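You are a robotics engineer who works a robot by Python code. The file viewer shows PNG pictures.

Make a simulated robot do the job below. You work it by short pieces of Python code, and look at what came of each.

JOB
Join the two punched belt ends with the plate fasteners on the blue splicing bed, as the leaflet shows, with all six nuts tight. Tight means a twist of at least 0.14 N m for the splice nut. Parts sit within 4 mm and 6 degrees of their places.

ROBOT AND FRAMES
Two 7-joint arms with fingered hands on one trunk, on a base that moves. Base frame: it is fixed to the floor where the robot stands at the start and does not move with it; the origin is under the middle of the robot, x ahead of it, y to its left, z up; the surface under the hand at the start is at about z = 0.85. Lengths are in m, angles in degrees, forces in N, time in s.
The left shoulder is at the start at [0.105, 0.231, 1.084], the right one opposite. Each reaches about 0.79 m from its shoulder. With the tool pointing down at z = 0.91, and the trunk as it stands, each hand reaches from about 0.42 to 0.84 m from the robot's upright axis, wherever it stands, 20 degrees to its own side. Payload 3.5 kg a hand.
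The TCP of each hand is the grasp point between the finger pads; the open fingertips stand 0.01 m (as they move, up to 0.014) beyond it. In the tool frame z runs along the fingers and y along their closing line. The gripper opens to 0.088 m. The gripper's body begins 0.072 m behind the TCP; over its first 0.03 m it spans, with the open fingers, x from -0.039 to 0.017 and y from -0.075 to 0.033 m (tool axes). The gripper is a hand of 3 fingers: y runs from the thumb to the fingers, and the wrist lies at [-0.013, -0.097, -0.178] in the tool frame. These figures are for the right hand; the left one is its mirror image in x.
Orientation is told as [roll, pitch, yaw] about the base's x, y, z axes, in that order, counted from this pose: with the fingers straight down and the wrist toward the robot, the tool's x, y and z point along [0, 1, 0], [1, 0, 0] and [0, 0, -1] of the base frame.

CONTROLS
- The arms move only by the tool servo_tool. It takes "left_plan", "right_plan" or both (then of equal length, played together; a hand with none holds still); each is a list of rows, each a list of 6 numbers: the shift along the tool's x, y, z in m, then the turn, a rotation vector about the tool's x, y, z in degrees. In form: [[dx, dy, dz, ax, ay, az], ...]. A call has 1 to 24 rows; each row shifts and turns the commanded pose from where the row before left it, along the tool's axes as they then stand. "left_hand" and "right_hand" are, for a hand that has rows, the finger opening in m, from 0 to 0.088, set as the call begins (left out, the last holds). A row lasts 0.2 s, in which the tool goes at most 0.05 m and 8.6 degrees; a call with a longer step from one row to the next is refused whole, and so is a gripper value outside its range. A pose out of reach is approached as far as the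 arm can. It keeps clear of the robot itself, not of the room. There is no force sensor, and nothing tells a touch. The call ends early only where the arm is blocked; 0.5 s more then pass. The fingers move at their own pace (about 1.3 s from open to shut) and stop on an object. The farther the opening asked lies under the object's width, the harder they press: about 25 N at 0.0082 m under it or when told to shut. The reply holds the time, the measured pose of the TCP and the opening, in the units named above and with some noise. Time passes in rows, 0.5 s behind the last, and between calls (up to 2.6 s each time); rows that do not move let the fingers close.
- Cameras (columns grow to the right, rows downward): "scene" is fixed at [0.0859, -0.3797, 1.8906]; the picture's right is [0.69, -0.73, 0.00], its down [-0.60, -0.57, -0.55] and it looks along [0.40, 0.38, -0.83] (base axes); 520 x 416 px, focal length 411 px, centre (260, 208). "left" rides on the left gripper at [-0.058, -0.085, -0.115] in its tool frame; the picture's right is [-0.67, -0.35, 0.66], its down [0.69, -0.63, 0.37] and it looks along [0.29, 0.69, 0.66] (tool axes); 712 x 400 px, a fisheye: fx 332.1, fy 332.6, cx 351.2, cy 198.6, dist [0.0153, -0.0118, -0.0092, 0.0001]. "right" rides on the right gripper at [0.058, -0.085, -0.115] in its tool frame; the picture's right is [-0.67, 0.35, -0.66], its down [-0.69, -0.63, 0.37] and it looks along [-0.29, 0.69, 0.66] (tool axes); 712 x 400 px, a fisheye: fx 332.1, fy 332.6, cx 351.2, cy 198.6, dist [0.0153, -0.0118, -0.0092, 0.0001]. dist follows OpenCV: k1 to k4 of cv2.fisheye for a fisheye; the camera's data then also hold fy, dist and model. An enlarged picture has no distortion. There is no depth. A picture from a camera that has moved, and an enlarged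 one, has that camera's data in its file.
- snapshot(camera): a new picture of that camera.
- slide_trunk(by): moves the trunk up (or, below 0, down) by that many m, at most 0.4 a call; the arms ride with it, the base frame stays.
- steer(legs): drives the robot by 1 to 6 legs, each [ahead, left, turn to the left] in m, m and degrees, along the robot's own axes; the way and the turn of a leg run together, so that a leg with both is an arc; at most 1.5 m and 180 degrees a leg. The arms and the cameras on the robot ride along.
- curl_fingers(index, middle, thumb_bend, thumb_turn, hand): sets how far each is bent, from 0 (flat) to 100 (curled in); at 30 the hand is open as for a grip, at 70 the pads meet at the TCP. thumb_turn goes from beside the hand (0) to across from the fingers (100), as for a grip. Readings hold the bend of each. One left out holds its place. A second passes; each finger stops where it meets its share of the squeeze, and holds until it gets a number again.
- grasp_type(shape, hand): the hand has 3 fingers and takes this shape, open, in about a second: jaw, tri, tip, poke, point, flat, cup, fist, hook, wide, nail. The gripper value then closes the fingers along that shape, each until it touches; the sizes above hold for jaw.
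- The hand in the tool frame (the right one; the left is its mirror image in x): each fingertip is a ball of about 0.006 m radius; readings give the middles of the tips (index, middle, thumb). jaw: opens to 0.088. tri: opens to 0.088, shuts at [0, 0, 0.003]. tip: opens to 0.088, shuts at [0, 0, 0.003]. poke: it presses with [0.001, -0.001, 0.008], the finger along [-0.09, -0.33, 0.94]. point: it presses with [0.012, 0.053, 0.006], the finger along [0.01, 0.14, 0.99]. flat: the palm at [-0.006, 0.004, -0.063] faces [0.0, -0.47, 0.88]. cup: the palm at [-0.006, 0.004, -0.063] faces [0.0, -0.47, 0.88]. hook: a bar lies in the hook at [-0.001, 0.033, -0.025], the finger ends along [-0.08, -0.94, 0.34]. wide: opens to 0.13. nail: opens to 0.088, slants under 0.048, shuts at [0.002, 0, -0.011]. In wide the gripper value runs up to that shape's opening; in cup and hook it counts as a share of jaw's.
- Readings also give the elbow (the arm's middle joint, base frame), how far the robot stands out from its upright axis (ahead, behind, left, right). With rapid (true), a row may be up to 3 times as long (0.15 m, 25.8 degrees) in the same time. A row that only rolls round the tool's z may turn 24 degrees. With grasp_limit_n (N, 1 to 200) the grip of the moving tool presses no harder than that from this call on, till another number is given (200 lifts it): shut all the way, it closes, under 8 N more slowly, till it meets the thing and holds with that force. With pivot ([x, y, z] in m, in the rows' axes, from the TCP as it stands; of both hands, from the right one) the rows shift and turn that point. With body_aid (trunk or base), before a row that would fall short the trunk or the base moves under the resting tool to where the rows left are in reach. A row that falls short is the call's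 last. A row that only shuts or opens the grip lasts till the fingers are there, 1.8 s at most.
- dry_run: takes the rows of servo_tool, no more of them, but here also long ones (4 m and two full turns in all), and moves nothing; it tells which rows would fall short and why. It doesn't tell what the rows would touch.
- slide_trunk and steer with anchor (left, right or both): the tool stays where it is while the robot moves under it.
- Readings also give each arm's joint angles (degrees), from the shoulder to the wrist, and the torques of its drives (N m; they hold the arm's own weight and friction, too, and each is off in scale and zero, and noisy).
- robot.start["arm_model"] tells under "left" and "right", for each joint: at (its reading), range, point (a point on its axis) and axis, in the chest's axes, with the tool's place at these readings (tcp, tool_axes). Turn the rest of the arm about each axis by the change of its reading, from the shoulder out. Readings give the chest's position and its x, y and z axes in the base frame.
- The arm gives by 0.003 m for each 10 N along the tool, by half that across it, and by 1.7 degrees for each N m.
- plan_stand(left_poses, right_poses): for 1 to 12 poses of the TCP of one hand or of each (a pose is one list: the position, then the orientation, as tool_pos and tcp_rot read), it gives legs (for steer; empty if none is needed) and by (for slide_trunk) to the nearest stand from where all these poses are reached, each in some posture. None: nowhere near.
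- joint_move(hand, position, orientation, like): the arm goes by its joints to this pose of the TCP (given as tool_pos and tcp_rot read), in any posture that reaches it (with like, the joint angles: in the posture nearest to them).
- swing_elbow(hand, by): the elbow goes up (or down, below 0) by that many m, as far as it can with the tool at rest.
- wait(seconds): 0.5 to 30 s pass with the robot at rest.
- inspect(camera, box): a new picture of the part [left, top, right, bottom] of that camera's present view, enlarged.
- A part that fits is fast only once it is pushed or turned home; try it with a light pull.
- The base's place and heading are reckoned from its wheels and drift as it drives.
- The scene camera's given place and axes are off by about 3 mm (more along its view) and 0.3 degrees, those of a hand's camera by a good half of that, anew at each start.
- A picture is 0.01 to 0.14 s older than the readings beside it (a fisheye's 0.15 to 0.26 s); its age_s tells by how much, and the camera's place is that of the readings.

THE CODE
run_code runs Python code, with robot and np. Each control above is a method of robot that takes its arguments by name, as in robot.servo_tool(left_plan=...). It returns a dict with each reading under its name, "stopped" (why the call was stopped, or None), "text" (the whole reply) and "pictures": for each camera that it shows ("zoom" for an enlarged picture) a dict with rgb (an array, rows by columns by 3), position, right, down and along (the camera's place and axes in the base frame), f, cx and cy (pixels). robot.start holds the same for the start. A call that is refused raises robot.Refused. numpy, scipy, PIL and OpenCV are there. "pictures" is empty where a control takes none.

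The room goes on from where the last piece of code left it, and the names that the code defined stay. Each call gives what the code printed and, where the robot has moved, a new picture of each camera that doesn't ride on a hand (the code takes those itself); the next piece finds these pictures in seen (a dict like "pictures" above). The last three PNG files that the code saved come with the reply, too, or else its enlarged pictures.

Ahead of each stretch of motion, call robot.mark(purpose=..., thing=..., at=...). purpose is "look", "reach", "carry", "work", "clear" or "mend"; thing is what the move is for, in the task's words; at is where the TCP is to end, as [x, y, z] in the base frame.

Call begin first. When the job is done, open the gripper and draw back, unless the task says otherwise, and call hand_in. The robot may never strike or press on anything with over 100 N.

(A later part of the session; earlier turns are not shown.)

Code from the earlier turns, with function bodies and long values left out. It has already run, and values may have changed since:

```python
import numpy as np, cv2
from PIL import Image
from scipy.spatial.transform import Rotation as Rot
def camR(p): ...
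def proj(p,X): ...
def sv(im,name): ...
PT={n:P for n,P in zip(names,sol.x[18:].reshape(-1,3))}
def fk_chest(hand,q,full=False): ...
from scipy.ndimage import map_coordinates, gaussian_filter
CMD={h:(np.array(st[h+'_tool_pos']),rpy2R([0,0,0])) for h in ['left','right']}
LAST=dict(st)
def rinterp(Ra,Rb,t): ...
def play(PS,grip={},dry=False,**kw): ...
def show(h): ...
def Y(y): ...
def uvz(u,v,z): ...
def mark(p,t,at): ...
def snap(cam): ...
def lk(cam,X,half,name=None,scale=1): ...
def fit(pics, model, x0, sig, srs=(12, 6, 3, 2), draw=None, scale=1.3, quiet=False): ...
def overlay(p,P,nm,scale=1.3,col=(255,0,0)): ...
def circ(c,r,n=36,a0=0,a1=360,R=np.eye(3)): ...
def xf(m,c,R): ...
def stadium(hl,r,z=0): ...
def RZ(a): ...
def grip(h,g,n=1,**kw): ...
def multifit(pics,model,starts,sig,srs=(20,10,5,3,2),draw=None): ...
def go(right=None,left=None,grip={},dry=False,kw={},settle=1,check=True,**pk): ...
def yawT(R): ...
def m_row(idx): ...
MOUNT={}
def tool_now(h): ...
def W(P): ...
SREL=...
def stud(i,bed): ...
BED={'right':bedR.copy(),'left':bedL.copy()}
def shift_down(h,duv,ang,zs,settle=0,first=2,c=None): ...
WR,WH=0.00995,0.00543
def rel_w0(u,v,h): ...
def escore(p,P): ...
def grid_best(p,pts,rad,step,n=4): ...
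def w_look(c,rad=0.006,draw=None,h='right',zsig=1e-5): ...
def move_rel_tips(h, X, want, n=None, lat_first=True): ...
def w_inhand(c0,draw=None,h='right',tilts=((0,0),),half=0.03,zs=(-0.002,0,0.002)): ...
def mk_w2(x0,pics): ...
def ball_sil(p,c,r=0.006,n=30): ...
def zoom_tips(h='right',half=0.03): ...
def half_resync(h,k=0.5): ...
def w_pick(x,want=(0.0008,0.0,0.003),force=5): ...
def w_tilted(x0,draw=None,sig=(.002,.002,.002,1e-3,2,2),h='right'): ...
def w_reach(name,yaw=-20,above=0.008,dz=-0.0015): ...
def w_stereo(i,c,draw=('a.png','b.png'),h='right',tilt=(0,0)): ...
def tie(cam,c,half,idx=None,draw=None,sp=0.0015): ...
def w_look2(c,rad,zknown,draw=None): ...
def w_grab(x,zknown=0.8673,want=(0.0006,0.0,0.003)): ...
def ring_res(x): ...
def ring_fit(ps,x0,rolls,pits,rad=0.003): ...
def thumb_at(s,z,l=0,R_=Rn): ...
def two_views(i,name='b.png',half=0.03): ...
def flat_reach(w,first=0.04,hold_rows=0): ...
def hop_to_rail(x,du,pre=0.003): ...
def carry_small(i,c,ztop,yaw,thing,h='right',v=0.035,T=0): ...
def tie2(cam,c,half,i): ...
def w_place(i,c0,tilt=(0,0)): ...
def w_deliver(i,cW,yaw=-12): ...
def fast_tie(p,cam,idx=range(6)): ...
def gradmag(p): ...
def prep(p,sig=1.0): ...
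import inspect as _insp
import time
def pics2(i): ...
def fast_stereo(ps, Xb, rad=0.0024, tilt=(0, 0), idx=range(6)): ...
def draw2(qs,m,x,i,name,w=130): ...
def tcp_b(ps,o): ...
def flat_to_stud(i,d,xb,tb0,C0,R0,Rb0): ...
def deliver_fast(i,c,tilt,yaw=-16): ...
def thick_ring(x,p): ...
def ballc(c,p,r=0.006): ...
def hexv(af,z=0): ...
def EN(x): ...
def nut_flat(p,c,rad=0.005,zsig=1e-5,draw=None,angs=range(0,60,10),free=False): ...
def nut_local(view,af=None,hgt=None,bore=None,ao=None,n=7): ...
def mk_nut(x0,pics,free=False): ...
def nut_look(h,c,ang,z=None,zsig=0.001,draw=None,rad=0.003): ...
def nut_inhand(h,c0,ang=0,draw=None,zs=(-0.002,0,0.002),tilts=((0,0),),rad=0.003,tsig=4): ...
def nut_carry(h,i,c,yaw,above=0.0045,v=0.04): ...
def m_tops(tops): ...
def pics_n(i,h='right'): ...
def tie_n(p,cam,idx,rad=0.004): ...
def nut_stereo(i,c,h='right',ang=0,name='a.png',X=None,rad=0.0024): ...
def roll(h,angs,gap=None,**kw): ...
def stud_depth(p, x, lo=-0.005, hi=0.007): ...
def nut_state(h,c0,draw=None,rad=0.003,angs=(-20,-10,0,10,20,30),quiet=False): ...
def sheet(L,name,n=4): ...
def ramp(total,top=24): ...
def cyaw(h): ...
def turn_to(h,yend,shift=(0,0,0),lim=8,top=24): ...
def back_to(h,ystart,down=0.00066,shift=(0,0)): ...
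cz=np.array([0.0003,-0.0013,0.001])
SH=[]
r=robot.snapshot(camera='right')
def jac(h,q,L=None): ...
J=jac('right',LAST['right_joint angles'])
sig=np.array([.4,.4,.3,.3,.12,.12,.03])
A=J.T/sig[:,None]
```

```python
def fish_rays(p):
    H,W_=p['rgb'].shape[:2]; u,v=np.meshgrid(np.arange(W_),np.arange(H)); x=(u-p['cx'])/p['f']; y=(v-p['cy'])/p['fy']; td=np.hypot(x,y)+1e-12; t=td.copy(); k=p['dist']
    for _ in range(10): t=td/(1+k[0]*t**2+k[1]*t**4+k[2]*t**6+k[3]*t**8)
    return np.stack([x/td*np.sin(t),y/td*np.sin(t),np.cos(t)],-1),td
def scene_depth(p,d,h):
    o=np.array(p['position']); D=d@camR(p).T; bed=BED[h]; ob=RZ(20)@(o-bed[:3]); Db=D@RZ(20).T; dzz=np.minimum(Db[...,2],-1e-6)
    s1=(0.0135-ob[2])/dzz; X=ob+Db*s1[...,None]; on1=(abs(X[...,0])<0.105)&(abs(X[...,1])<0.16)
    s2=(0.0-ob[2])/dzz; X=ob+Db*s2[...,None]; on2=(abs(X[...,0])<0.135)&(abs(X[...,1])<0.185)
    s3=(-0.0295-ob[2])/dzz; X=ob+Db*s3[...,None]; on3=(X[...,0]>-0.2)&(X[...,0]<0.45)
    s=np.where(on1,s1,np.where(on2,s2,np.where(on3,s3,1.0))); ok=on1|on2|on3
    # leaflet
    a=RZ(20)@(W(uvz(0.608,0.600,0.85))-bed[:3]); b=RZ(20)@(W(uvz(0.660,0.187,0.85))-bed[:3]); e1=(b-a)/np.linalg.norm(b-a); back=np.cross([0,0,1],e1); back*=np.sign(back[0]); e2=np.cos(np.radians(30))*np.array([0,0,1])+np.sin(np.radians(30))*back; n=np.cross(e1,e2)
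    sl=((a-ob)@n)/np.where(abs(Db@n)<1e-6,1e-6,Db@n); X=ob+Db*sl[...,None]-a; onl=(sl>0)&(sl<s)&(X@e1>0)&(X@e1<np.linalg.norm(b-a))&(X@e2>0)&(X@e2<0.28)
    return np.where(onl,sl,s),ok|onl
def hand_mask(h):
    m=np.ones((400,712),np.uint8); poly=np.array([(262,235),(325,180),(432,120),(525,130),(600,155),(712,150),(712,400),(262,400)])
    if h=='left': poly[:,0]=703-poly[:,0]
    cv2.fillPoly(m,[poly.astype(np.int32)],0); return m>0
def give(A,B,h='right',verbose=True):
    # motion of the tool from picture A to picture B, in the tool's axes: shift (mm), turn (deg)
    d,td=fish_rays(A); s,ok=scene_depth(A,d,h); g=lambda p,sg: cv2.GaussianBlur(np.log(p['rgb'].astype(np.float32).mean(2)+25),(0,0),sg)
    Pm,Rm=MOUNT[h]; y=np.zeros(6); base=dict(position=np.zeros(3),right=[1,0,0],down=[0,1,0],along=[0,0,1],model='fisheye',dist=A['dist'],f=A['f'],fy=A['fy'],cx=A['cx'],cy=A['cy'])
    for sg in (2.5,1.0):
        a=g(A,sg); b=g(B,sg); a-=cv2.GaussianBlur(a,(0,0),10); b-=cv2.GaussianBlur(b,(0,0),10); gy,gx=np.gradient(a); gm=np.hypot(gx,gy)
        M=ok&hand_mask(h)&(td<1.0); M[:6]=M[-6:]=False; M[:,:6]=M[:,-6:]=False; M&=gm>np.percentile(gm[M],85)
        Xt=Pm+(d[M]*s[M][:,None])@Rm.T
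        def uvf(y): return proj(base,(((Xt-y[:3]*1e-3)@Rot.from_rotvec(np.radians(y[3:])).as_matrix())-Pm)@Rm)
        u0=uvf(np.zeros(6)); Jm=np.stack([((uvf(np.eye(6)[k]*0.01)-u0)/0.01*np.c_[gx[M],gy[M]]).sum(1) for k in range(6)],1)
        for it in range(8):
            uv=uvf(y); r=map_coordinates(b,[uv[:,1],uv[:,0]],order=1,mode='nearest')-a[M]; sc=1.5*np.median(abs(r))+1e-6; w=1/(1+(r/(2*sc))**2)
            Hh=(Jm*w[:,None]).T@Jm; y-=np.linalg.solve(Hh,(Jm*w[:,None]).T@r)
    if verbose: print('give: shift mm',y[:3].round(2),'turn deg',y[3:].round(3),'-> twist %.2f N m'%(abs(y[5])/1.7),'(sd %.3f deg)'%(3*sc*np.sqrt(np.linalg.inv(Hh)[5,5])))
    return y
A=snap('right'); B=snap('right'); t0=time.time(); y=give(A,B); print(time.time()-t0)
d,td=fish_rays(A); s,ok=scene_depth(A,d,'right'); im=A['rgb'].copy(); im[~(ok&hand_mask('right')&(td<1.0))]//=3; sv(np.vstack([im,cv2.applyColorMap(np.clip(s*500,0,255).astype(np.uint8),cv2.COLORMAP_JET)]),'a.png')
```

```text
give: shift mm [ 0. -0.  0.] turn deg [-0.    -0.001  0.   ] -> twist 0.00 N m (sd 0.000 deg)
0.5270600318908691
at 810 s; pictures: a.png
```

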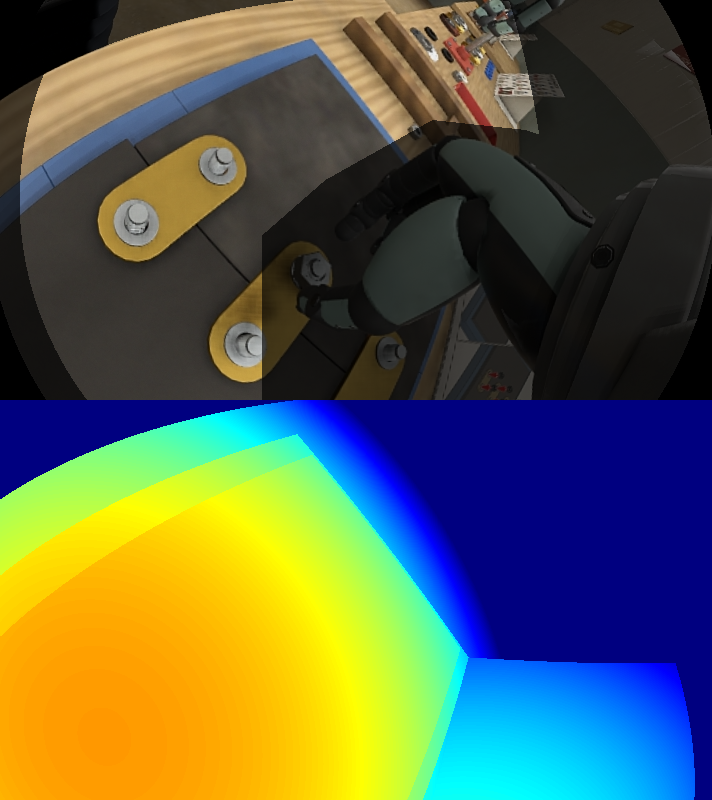

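```python
mark('work','splice nut',CMD['right'][0]-[0,0,0.014])
roll('right',[[0,0,0.005,0,0,3.4],[0,0,0.005,0,0,3.4],[0,0,0.004,0,0,0]]); show('right'); print(LAST['right_joint torques'],LAST['right_fingertips'])
def hand_on_stud(h,i,idx=None,draw=None):
    p=lk(h,BED[h][:3]+RZ(-20)@(SREL[i]*[0.3,0.3,1]+[-0.02,0,0]),0.10); idx=idx or list(range(6)); x,q=tie_n(p,h,idx,0.005)
    x,q=fit([p],m_row(idx),x,[.003,.003,.003,0.3],srs=(4,2),draw=[draw]); P,R=tool_now(h); c=R.T@(stud(i,x)-P); print('tie',x,'stud top in tool',(c*1000).round(1)); return c
cs=hand_on_stud('right',1,draw='b.png')
SH=[]; c,a,dz,q=nut_state('right',cs+[0,0,0.0026],SH,angs=(-10,10)); sheet(SH,'a.png')
```

```text
right t 810.5 [0.5557, 0.2234, 0.9061] [0.3, 0.2, 70.2] gap 0.0297 err [ 1.9 -0.2 -1.8] [ 0.03  0.46 -0.03]
[14.22, 4.7, 5.62, 0.4, 0.2, 0.14, 0.06] [[0.0004, 0.0199, 0.0039], [-0.007, -0.0034, -0.0399], [-0.0006, -0.0215, 0.0027]]
fit inliers/total/med (92, 144, 0.31)
tie [  0.5457   0.199    0.8792 -20.2678] stud top in tool [-0.6  0.2 -1.6]
t 810.5 yaw 70.2 nut in tool [ 1.1 -3.7 -2.4] ang -0.7 stud over nut 2.5 (18) (32, 92, 0.2)
at 811 s; pictures: scene, b.png, a.png
```

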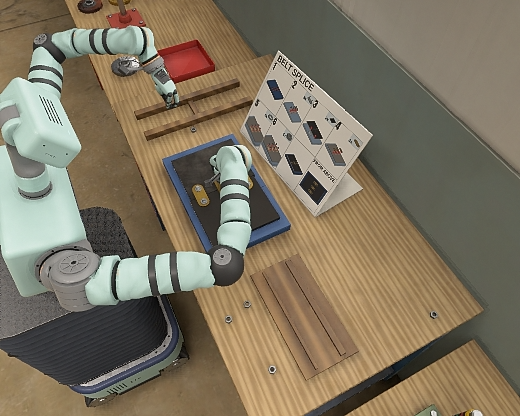

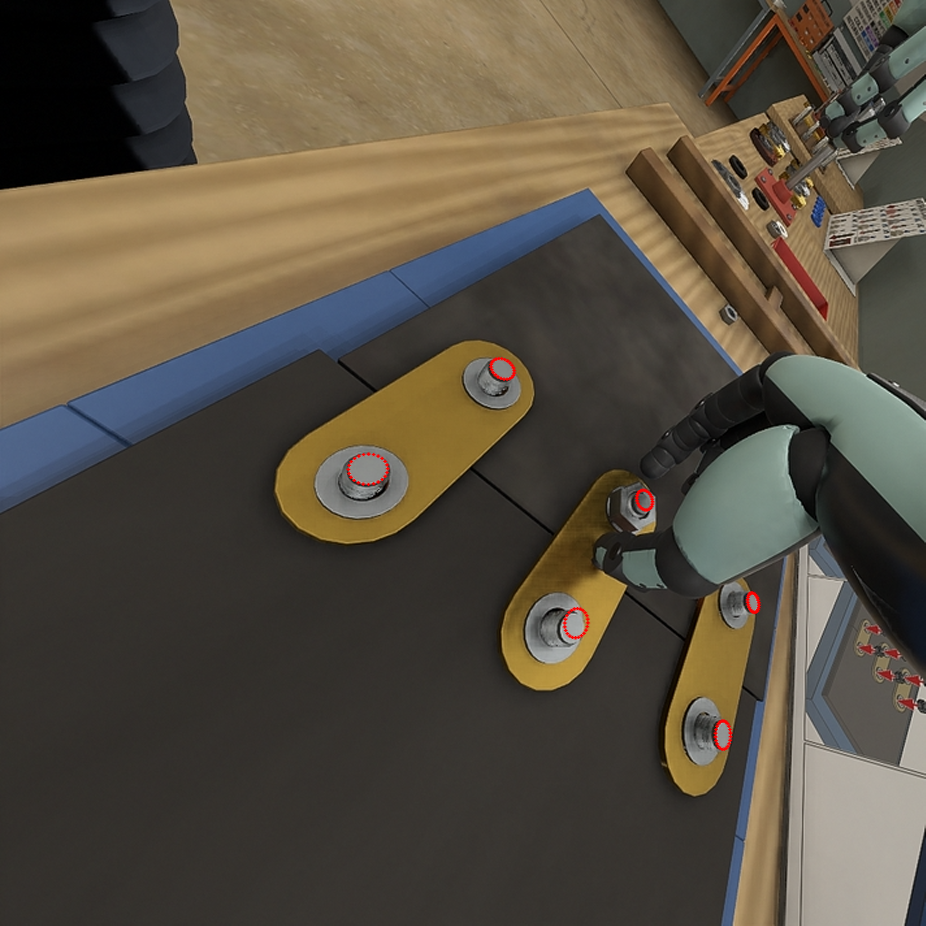

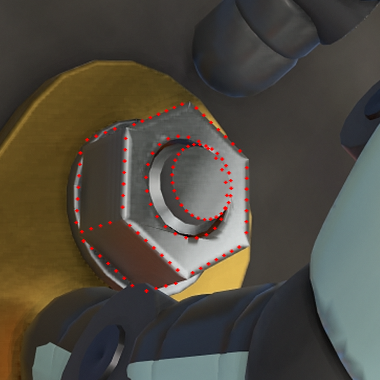

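```python
NAF=0.0165; NAO=0.0171; NB=0.0054
def wrench(tau,tau0,q,h='right'):
    J=jac(h,q); sig=np.array([.4,.4,.3,.3,.12,.12,.03]); A=J.T/sig[:,None]
    w=np.linalg.solve(A.T@A+np.diag([0,0,0,30,30,0]),A.T@((np.array(tau)-tau0)/sig)); print('from the joints: force',w[:3].round(1),'moment',w[3:].round(2)); return w
def rd(h='right'): print('  t',LAST['clock'],LAST[h+'_tcp_rot'],LAST[h+'_joint torques'],'gap',LAST[h+'_finger_gap'],(np.array(LAST[h+'_fingertips'])[[0,2]]*1000).round(1).tolist())
def zt(h='right'): 
    P,R=tool_now(h); return cv2.resize(lk(h,P+R@np.array([0,0,0.001]),0.026)['rgb'][60:650,60:650],(400,400))
SH=[]
roll('right',[[-0.0004,0,0.0008,0,0,0],0],gap=0.0,grasp_limit_n=12); rd(); SH.append(zt())
roll('right',[5,5]); rd(); SH.append(zt())
f=np.array(LAST['right_fingertips'])
if abs(f[0,0])<0.005 and abs(f[2,0])<0.005:
    roll('right',[5,5]); rd(); SH.append(zt())
B=snap('right'); tau=LAST['right_joint torques']; qj=LAST['right_joint angles']
roll('right',[0,0],gap=0.031); rd(); A=snap('right'); SH.append(zt())
y=give(A,B); w=wrench(tau,LAST['right_joint torques'],qj)
c,a,dz,q=nut_state('right',np.array([0,-0.0005,0.0002]),None,angs=(-5,30)); sheet(SH,'a.png')
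```

```text
t 814.7 [0.3, 0.2, 70.2] [13.17, 4.64, 5.24, 0.28, -0.03, 0.1, -0.01] gap 0.0126 [[-0.5, 10.6, 2.5], [0.1, -14.0, 2.7]]
  t 815.7 [0.0, 0.2, 60.1] [13.1, 4.51, 5.27, -0.25, -0.06, 0.01, -0.02] gap 0.0096 [[1.9, 10.5, 3.7], [-0.8, -14.5, 2.7]]
  t 816.6 [0.2, 0.0, 50.4] [13.41, 4.3, 5.3, -0.81, -0.06, -0.11, 0.08] gap 0.0096 [[1.9, 10.5, 3.7], [-2.0, -13.8, 1.7]]
  t 818.3 [0.2, 0.0, 50.3] [13.42, 4.29, 5.95, -0.15, 0.08, 0.23, 0.04] gap 0.0324 [[0.3, 22.5, 3.2], [0.7, -23.4, 3.0]]
give: shift mm [ 0.52  0.62 -0.4 ] turn deg [-0.125  0.068 -0.176] -> twist 0.10 N m (sd 0.003 deg)
from the joints: force [-0.9  0.1  1. ] moment [ 0.16 -0.02  0.1 ]
t 818.3 yaw 50.4 nut in tool [ 0.2 -3.3 -1.7] ang 18.4 stud over nut 2.0 (26) (22, 103, 0.3)
at 819 s; pictures: scene, a.png
```

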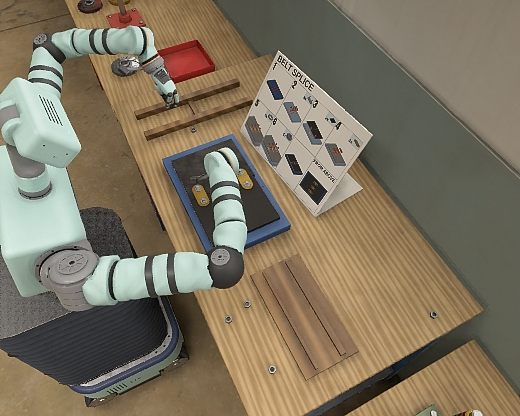

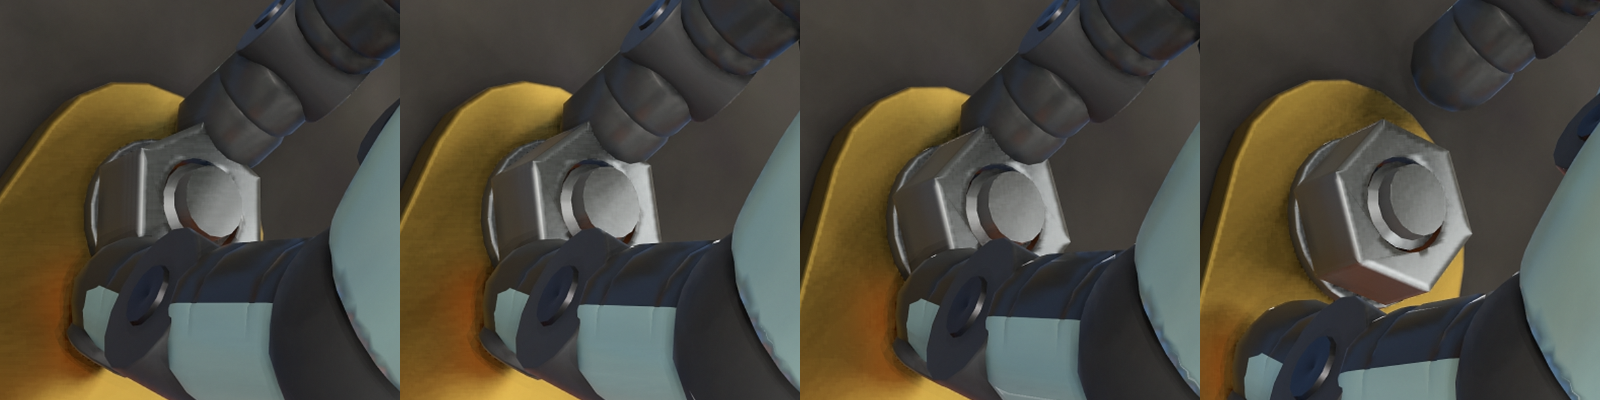

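```python
def top_view(p,X,half=0.013,res=0.00006):
    g=np.arange(-half,half,res); xx,yy=np.meshgrid(g,g); uv=proj(p,np.stack([X[0]+xx,X[1]+yy,np.full_like(xx,X[2])],-1)).astype(np.float32)
    return cv2.remap(p['rgb'].astype(np.float32),uv[...,0],uv[...,1],cv2.INTER_CUBIC),xx,yy
def hex_angle(p,X,a0=None):
    im,xx,yy=top_view(p,X); g=cv2.GaussianBlur(im.mean(2),(0,0),1.5); gy,gx=np.gradient(g); s=lambda a: cv2.GaussianBlur(a,(0,0),4)
    a,b,c=s(gx*gx),s(gx*gy),s(gy*gy); th=0.5*np.arctan2(2*b,a-c); coh=np.hypot(a-c,2*b)/(a+c+1e-3); r=np.hypot(xx,yy); ph=np.arctan2(yy,xx)
    dn=np.abs(xx*np.cos(th)+yy*np.sin(th)); w=np.sqrt(a+c)*coh**8*(abs(dn-0.0083)<0.0009)*(r<0.0097)
    t=np.degrees(th); cand=np.arange(0,60,1.0); sc=[(w*np.exp(-0.5*(((t-k+30)%60-30)/2.0)**2)).sum() for k in cand]; k=cand[int(np.argmax(sc))]
    for _ in range(4):
        d=(t-k+30)%60-30; ww=w*np.exp(-0.5*(d/2.5)**2); k+=(ww*d).sum()/ww.sum()
    return k%60,max(sc)/np.mean(sc)
def nut_see(h,zt_,c0=(0,-0.0005),draw=None,rad=0.003):
    # nut on its stud, its top at the known depth zt_ in the tool frame
    P,R=tool_now(h); X=P+R@np.r_[c0,zt_]; p=lk(h,X,0.026); y=yawT(R)[0]
    g=np.arange(-rad,rad+1e-9,0.0004); D=np.array([[a,b,0] for a in g for b in g]); best=None
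    for ang in np.arange(0,60,6):
        x0=np.r_[X,y+ang,0,0]; pts=mk_nut(x0,[p])(x0,p)[0]; s=escore(p,pts[None,::2]+D[:,None]); k=np.argmax(s)
        if best is None or s[k]>best[0]: best=(s[k],X+D[k])
    an,qa=hex_angle(p,best[1]); x0=np.r_[best[1],an,0,0]; m=mk_nut(x0,[p])
    x,q=fit([p],m,x0,[.002,.002,1e-6,1e-3,1e-3,1e-3],srs=(8,4,2),quiet=True); an,qa=hex_angle(p,x[:3]); x[3]=an
    dz,s=stud_depth(p,x); c=R.T@(x[:3]-P); a=(an-y+30)%60-30
    if draw is not None:
        overlay(p,np.vstack([mk_nut(x,[p])(x,p)[0],xf(circ([0,0,dz],0.0039,30),x[:3],EN(x))[0]]),'/tmp/_t.png',0.7); draw.append(cv2.resize(np.array(Image.open('/tmp/_t.png').convert('RGB'))[60:440,60:440],(400,400))); import os; os.remove('/tmp/_t.png')
    print('t %.1f yaw %.1f nut in tool'%(LAST['clock'],y),(c*1000).round(1),'flats at %.1f (rel %.1f, q %.1f)'%(an,a,qa),'stud over nut %.1f (%.0f)'%(dz*1000,s),q); return c,a,dz,an
SH=[]
for k in range(2): c,a,dz,an=nut_see('right',0.0002,draw=SH)
sheet(SH,'a.png')
```

```text
t 818.3 yaw 50.4 nut in tool [-0.7 -1.7  0.2] flats at 9.7 (rel 19.3, q 8.7) stud over nut 1.9 (32) (28, 103, 0.5)
t 818.3 yaw 50.4 nut in tool [-0.7 -1.7  0.2] flats at 9.7 (rel 19.3, q 8.7) stud over nut 1.9 (33) (33, 103, 0.26)
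at 823 s; pictures: a.png
```

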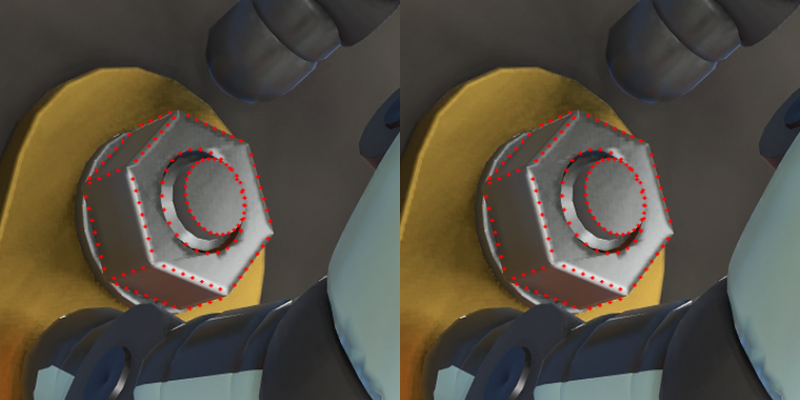

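```python
SH=[]
roll('right',[-9,-10.5]); rd()
roll('right',[0,0],gap=0.0,grasp_limit_n=20); rd(); SH.append(zt())
roll('right',[6,8,6]); rd(); SH.append(zt())
f=np.array(LAST['right_fingertips'])
if abs(f[0,0])<0.005 and abs(f[2,0])<0.005:
    roll('right',[6,6]); rd(); SH.append(zt())
B=snap('right'); tau=LAST['right_joint torques']; qj=LAST['right_joint angles']
roll('right',[0,0],gap=0.031); rd(); A=snap('right')
y=give(A,B); w=wrench(tau,LAST['right_joint torques'],qj)
c,a,dz,an=nut_see('right',0.0002,draw=SH); sheet(SH,'a.png')
```

```text
t 826.0 [0.2, 0.1, 69.6] [13.92, 4.26, 5.21, 0.28, 0.12, 0.24, 0.07] gap 0.0325 [[0.2, 21.2, 3.4], [-0.3, -22.3, 3.5]]
  t 827.5 [0.3, 0.1, 69.5] [13.01, 4.26, 5.42, 0.68, 0.15, 0.36, 0.01] gap 0.0121 [[0.3, 10.9, 2.6], [-0.2, -12.5, 2.7]]
  t 828.7 [0.2, -0.1, 49.7] [13.15, 6.31, 5.92, -2.13, -0.73, 0.0, -0.07] gap 0.0116 [[1.4, 9.8, 3.3], [-3.2, -12.1, 2.7]]
  t 829.7 [0.1, 0.1, 38.0] [13.5, 5.12, 5.44, -1.7, -0.64, -0.2, 0.07] gap 0.0111 [[2.3, 9.8, 2.8], [-5.7, -12.5, 3.0]]
  t 831.5 [0.0, 0.1, 37.9] [13.47, 3.95, 5.71, -0.69, -0.03, 0.17, 0.02] gap 0.035 [[0.0, 22.2, 3.0], [0.8, -24.4, 2.1]]
give: shift mm [ 1.1   0.12 -0.17] turn deg [-0.101  0.134 -0.079] -> twist 0.05 N m (sd 0.002 deg)
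from the joints: force [-2.4  0.6  0.5] moment [-0.02 -0.15  0.26]
t 831.5 yaw 37.9 nut in tool [-0.6 -1.5  0.2] flats at 9.6 (rel -28.2, q 8.9) stud over nut 2.2 (48) (38, 103, 0.33)
at 832 s; pictures: scene, a.png
```

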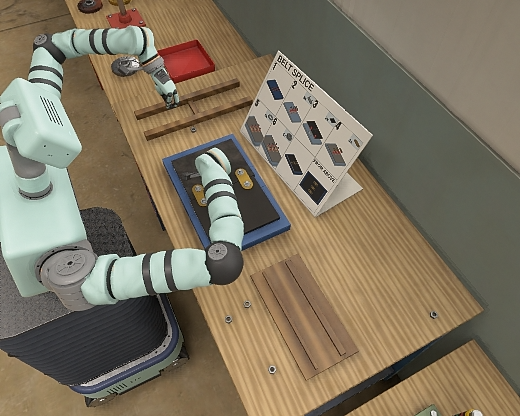

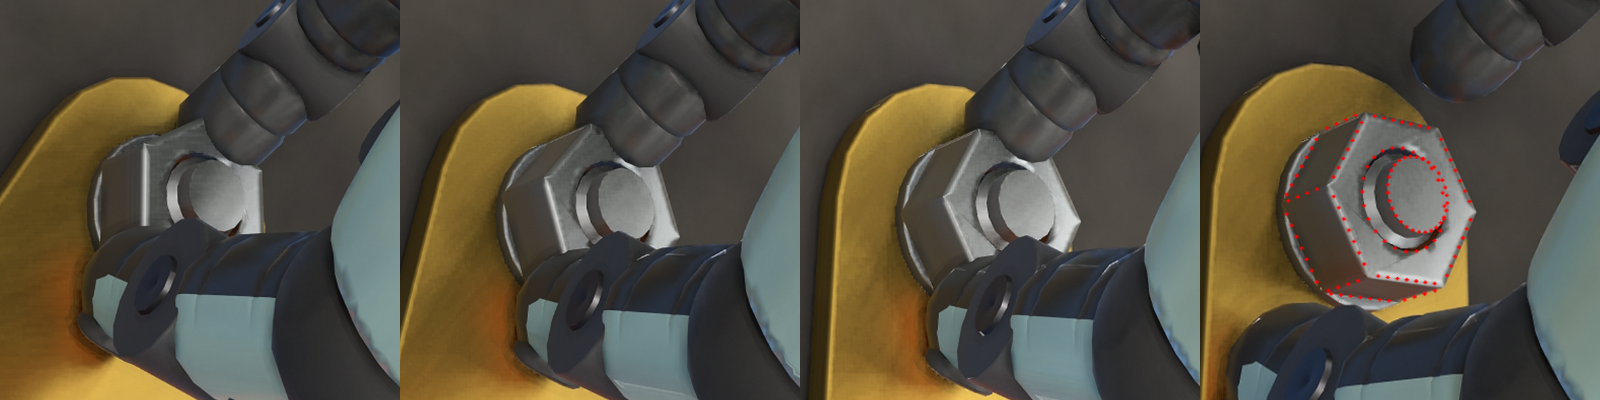

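```python
NUT={}; ims=[]
for k in (2,3,4,5,6):
    X=np.array(PT['N%d'%k]); p=lk('scene',X,0.035); best=None
    g=np.arange(-0.004,0.0041,0.0005); D=np.array([[a,b,0] for a in g for b in g]); sc=[]
    for ang in np.arange(0,60,3):
        x0=np.r_[X,ang,0,0]; pts=mk_nut(x0,[p])(x0,p)[0]; s=escore(p,pts[None]+D[:,None]); j=np.argmax(s); sc.append(s[j])
        if best is None or s[j]>best[0]: best=(s[j],x0+np.r_[D[j],0,0,0])
    x,q=fit([p],mk_nut(best[1],[p]),best[1],[.002,.002,1e-5,6,1e-3,1e-3],srs=(10,6,4),quiet=True); an=hex_angle(p,x[:3]); NUT[k]=np.r_[W(x[:3]),x[3]]
    print(k,NUT[k],q,an,p['rgb'].shape)
    overlay(p,mk_nut(x,[p])(x,p)[0][::2],'/tmp/_t.png',1); im=np.array(Image.open('/tmp/_t.png').convert('RGB')); h_,w_=im.shape[:2]; ims.append(cv2.resize(im[h_//4:3*h_//4,w_//4:3*w_//4],(300,300)))
import os; os.remove('/tmp/_t.png'); sv(np.hstack(ims),'a.png')
BED['left']=np.array([0.5484,0.1994,0.8811,-20.0]); BED['right']=np.array([0.5459,0.2003,0.8792,-20.0])
```

```text
2 [ 0.3446 -0.0967  0.8574 34.8996] (54, 92, 0.62) (np.float64(35.21138395074962), np.float64(8.031950295142087)) (416, 520, 3)
3 [ 0.2833 -0.0897  0.8575 19.4347] (61, 92, 0.41) (np.float64(19.017574196170422), np.float64(7.731909053443084)) (416, 520, 3)
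4 [ 0.269  -0.2537  0.8574 34.2519] (56, 81, 0.28) (np.float64(34.23733373759189), np.float64(8.681079096042122)) (416, 520, 3)
5 [ 0.6535 -0.4669  0.8575  4.503 ] (56, 92, 0.37) (np.float64(4.429235113362956), np.float64(7.902663495308155)) (416, 520, 3)
6 [ 0.6671  0.4749  0.8574 33.6089] (57, 92, 0.39) (np.float64(35.02982894515744), np.float64(5.0262658812504535)) (416, 520, 3)
at 837 s; pictures: a.png
```

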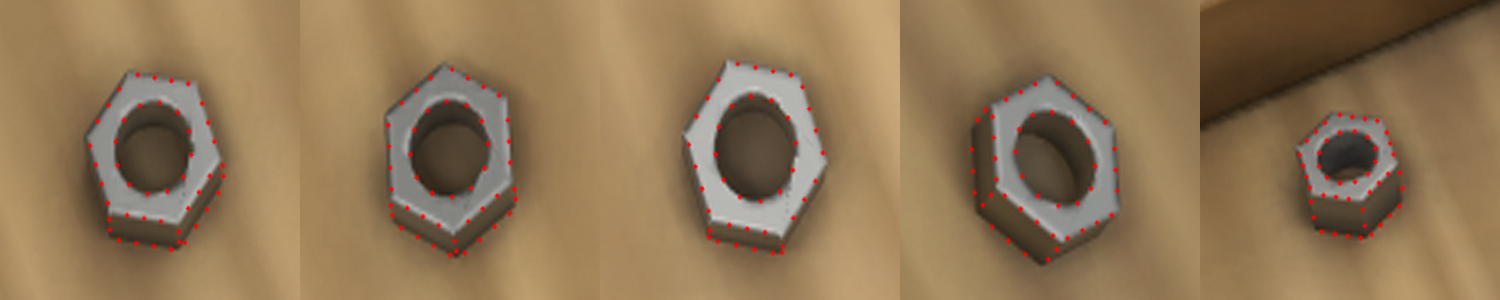

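```python
p=lk('scene',np.array(PT['N2']),0.06); pts=np.array([np.array(PT['N2'])+RZ(a)@[0.026,0,0] for a in range(0,360,10)]); overlay(p,pts,'b.png',1)
def nut_reach(h,k,yaw,lift=0.035,z=0.868):
    half_resync(h); P0,R0=CMD[h]; R1=Y(yaw); Pg=np.r_[NUT[k][:2]+NOFF[h],z]; mark('reach','splice nut',Pg-[0,0,0.009])
    zt=max(P0[2]+lift,0.94)
    go(**{h:[(np.r_[P0[:2],zt],rinterp(R0,R1,0.05)),(np.r_[Pg[:2],zt-0.01],R1),(Pg,R1)]},v=0.045,v0=0.01,v1=0.005,acc=0.012,blend=0.03,settle=0,grip={h:0.028} if abs(LAST[h+'_finger_gap']-0.028)>0.006 else {})
    return nut_look(h,np.r_[Pg[:2],0.8575],NUT[k][3],0.8575,draw='a.png',rad=0.005)
NOFF={'right':np.array([-0.0017,-0.0008]),'left':np.array([0.001,-0.003])}
def nut_look(h,c,ang,z=None,zsig=1e-5,draw=None,rad=0.003):
    p=lk(h,c,0.03); x0=np.r_[c[:3],ang,0,0]; m=mk_nut(x0,[p])
    x,q=multifit([p],m,[x0+np.r_[d,0,0,0] for d in grid_best(p,m(x0,p)[0],rad,0.0003,n=2)],[.003,.003,zsig,2,1e-3,1e-3],srs=(10,5,2),draw=[draw])
    x[3]+=(hex_angle(p,x[:3])[0]-x[3]+30)%60-30
    P,R=tool_now(h); c=R.T@(x[:3]-P); print('nut',x[:4],'in tool',(c*1000).round(1),'yaw',yawT(R)[0].round(1)); return x,c
xN,c=nut_reach('right',2,35); print(LAST['right_fingertips'])
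```

```text
right t 843.1 [0.3441, -0.0983, 0.8665] [0.2, -0.1, 34.9] gap 0.024 err [ 1.5 -0.2 -1. ] [ 0.36  0.06 -0.15]
fit inliers/total/med (31, 92, 0.41)
nut [ 0.345  -0.0968  0.8575 35.1981] in tool [0.4 0.6 9. ] yaw 34.9
[[0.0005, 0.0202, 0.0047], [-0.008, -0.0024, -0.0392], [-0.0009, -0.0195, 0.003]]
at 844 s; pictures: scene, b.png, a.png
```

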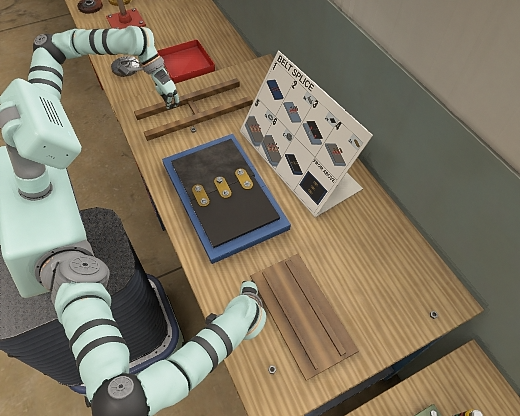

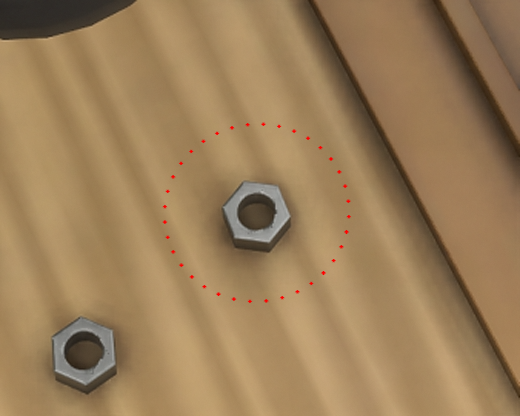

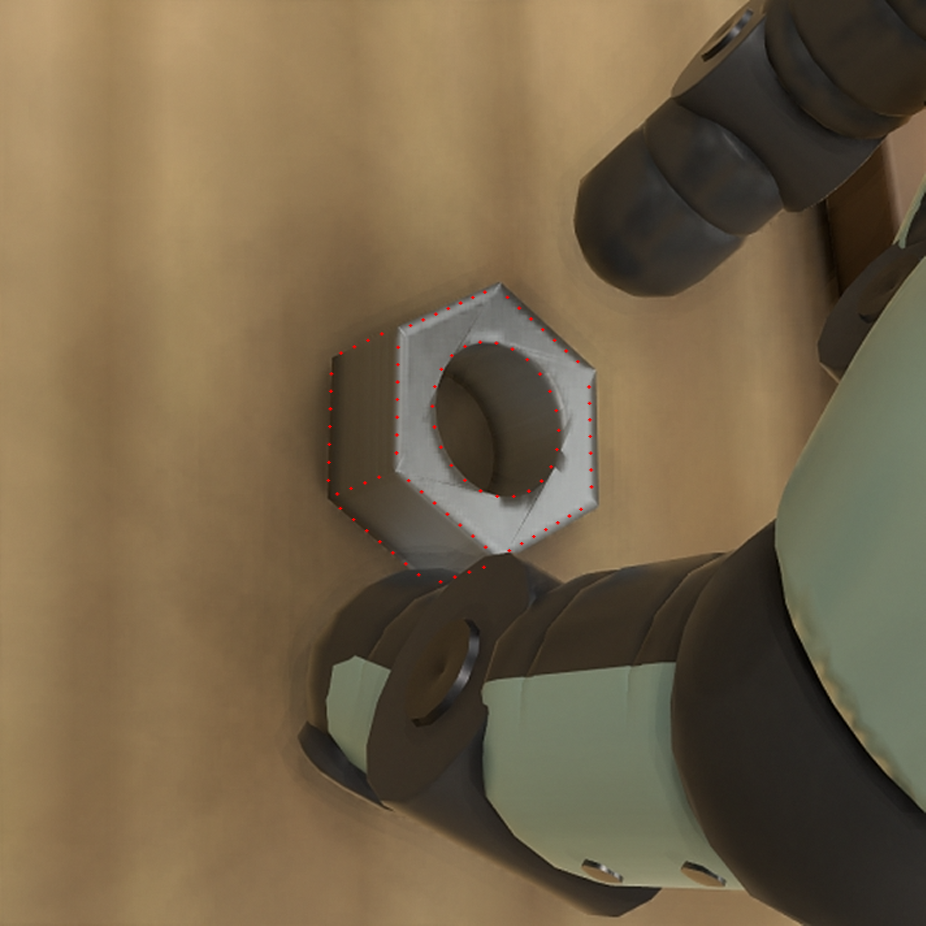

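```python
TT=np.array([0.0,-0.0005,0.003])
def nut_pick(h,c,zc=None):
    P0,R0=CMD[h]; zc=0.5*(c[2]+P0[2]-0.8575) if zc is None else zc
    d=R0@np.array([c[0]-TT[0],c[1]-TT[1],zc-0.0012])
    play({h:[(P0+d*[1,1,a],R0) for a in (0.4,0.75,1.0)]}); show(h)
    grip(h,0.0,n=1,grasp_limit_n=5)
    assert 0.008<LAST[h+'_finger_gap']<0.023
    P0,R0=CMD[h]; mark('carry','splice nut',P0+[0,0,0.012]); play({h:[(P0+[0,0,z_],R0) for z_ in (0.004,0.012)]}); show(h)
    assert 0.007<LAST[h+'_finger_gap']<0.018,'not held'
    x,c=nut_inhand(h,np.array([0,0,0.0022]),draw='c.png',zs=(0,),tsig=2)
    P,R=tool_now(h); o=MOUNT[h][0]; c=o+(c-o)*(0.5*(0.0022+np.clip(c[2],0.001,0.004))-o[2])/(c[2]-o[2]); return c
def nut_set(h,i,c,yaw):
    nut_carry(h,i,c,yaw,above=0.0045)
    x,e,q,ties=nut_stereo(i,c,h,rad=0.003)
    assert np.abs(e[:2]).max()<0.007 and 0.0085<e[2]<0.017 and q[0]>50,'fit doubtful'
    mark('work','splice nut',CMD[h][0]-[0,0,e[2]-0.0026])
    dz=e[2]-0.0026; z1=max(0,e[2]-0.0098)
    shift_down(h,-e[:2],0,[z1*0.5,z1]+list(np.linspace(z1,dz,5)[1:]),first=2)
    print(LAST[h+'_joint torques'])
    x,e,q,ties=nut_stereo(i,c-[0,0,0.001],h,name='b.png',X=SREL[i]+[0,0,0.005],rad=0.003); return x,e,q
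c=nut_pick('right',c); print(c)
x,e,q=nut_set('right',2,c,10)
```

```text
right t 847.2 [0.344, -0.0964, 0.8604] [0.1, -0.2, 34.8] gap 0.024 err [0.4 0.3 0.4] [ 0.3  -0.09 -0.16]
right t 848.0 [0.3468, -0.0954, 0.8603] [0.1, -0.4, 34.7] gap 0.0116 err [2.8 2.  1.5] [ 0.55 -0.29 -0.09]
[60.0, 93.0, 65.0, 100.0] [[0.0, 0.015, 0.0043], [-0.008, -0.0024, -0.0392], [-0.0003, -0.0117, 0.0017]]
right t 848.8 [0.344, -0.0959, 0.8693] [0.1, -0.1, 34.8] gap 0.0108 err [ 0.7  0.2 -1.6] [ 0.35 -0.01 -0.07]
nut in tool [ 0.1 -0.8  2.1] ang 1.8 axis lean (deg, tool x,y) [-0.4  2.3] (29, 92, 0.25)
[ 0.0001 -0.0008  0.0022]
right t 853.9 [0.6211, 0.2015, 0.9212] [-0.2, 0.2, 9.7] gap 0.0104 err [-0.9  1.6 -1.1] [-0.12 -0.02 -0.21]
ties [(array([  0.5439,   0.1986,   0.8792, -20.465 ]), 41), (array([  0.5485,   0.2027,   0.881 , -20.0059]), 20)]
nut top - stud top [-3.2  4.6 14.7] ang -3.3 tilt [-1.   1.6] (82, 184, 0.38) hand alone [ 0.5  2.5 10.4]
right t 855.7 [0.6223, 0.1938, 0.9124] [-0.1, -0.1, 9.8] gap 0.0124 err [ 1.  -0.   2.5] [-0.01 -0.05 -0.24]
[11.54, 4.03, 3.72, -0.9, -0.11, -0.25, -0.07]
ties [(array([  0.5464,   0.1979,   0.8785, -20.5096]), 40), (array([  0.5456,   0.1995,   0.8808, -20.5679]), 31)]
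nut top - stud top [0.2 2.6 3.2] ang 3.5 tilt [ 6.2 -4.5] (44, 184, 0.34) hand alone [0. 0. 5.]
at 856 s; pictures: scene, c.png, a.png, b.png
```

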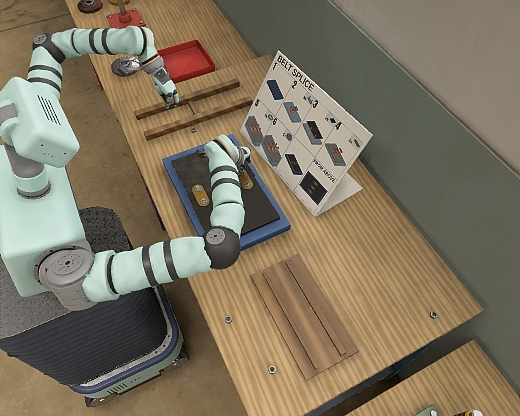

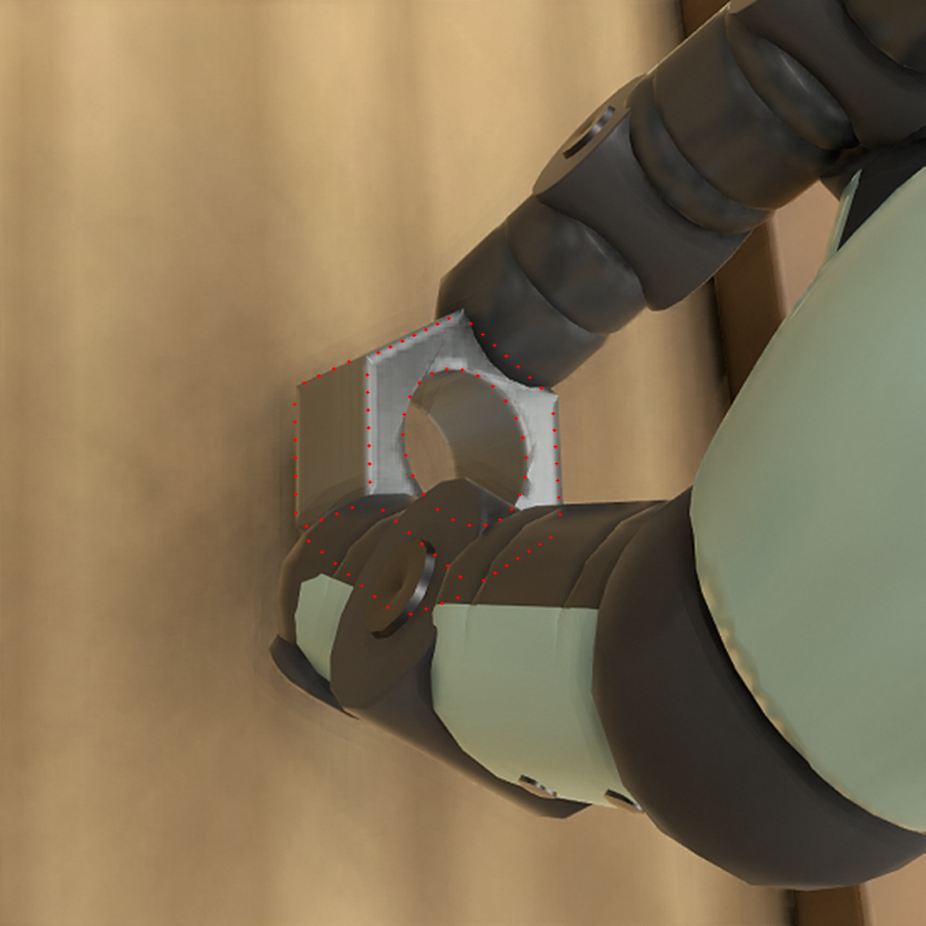

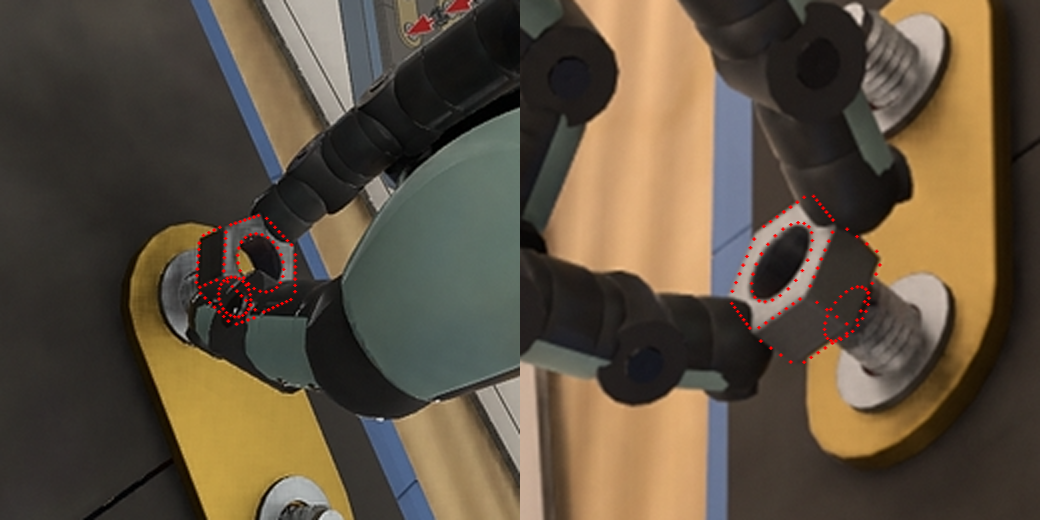

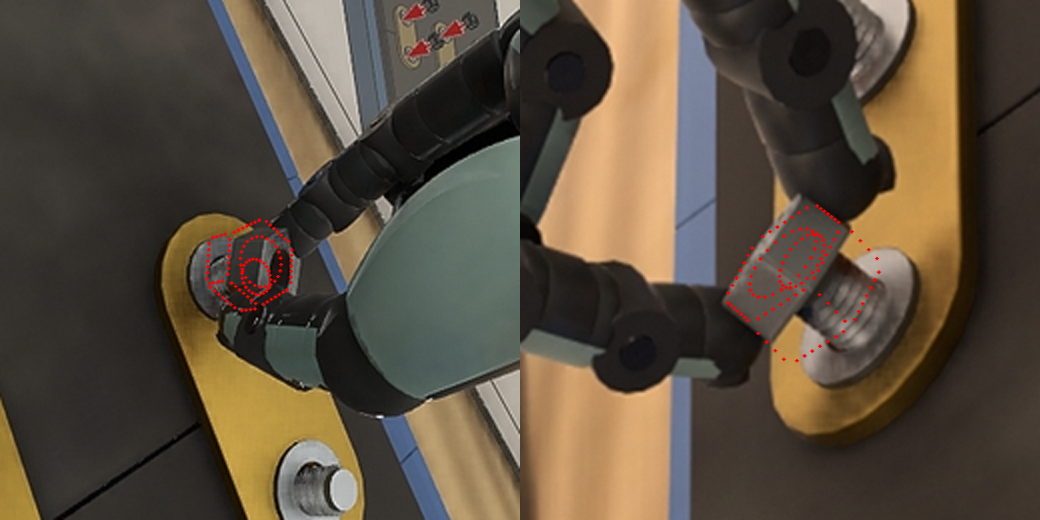

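```python
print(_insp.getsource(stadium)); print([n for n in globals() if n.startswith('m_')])
two_views(2,'b.png',0.025)
pL=lk('left',BED['left'][:3]+[0,0,0.02],0.115); pR=lk('right',BED['right'][:3]+RZ(-20)@[0.02,0.0,0.02],0.10)
for p_,cam,nm in ((pL,'left','a.png'),(pR,'right','c.png')):
    t=tie_n(p_,cam,[0,1,3,4],0.005); print(t)
    overlay(p_,np.vstack([m_row(range(6))(t[0],p_)[0]]+[xf(circ(SREL[k]-[0,0,0.011],WR,40),t[0][:3],RZ(t[0][3]))[0] for k in range(6)]),nm,1.4)
```

```text
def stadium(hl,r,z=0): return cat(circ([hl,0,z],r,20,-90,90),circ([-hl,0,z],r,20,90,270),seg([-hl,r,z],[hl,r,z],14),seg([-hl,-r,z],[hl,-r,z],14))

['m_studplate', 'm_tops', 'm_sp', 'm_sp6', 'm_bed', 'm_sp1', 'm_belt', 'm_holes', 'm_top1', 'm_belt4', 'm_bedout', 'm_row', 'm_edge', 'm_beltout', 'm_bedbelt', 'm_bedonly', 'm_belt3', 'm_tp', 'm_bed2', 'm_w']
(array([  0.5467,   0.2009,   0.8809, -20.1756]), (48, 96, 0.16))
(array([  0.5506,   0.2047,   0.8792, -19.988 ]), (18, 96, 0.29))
at 859 s; pictures: b.png, a.png, c.png
```

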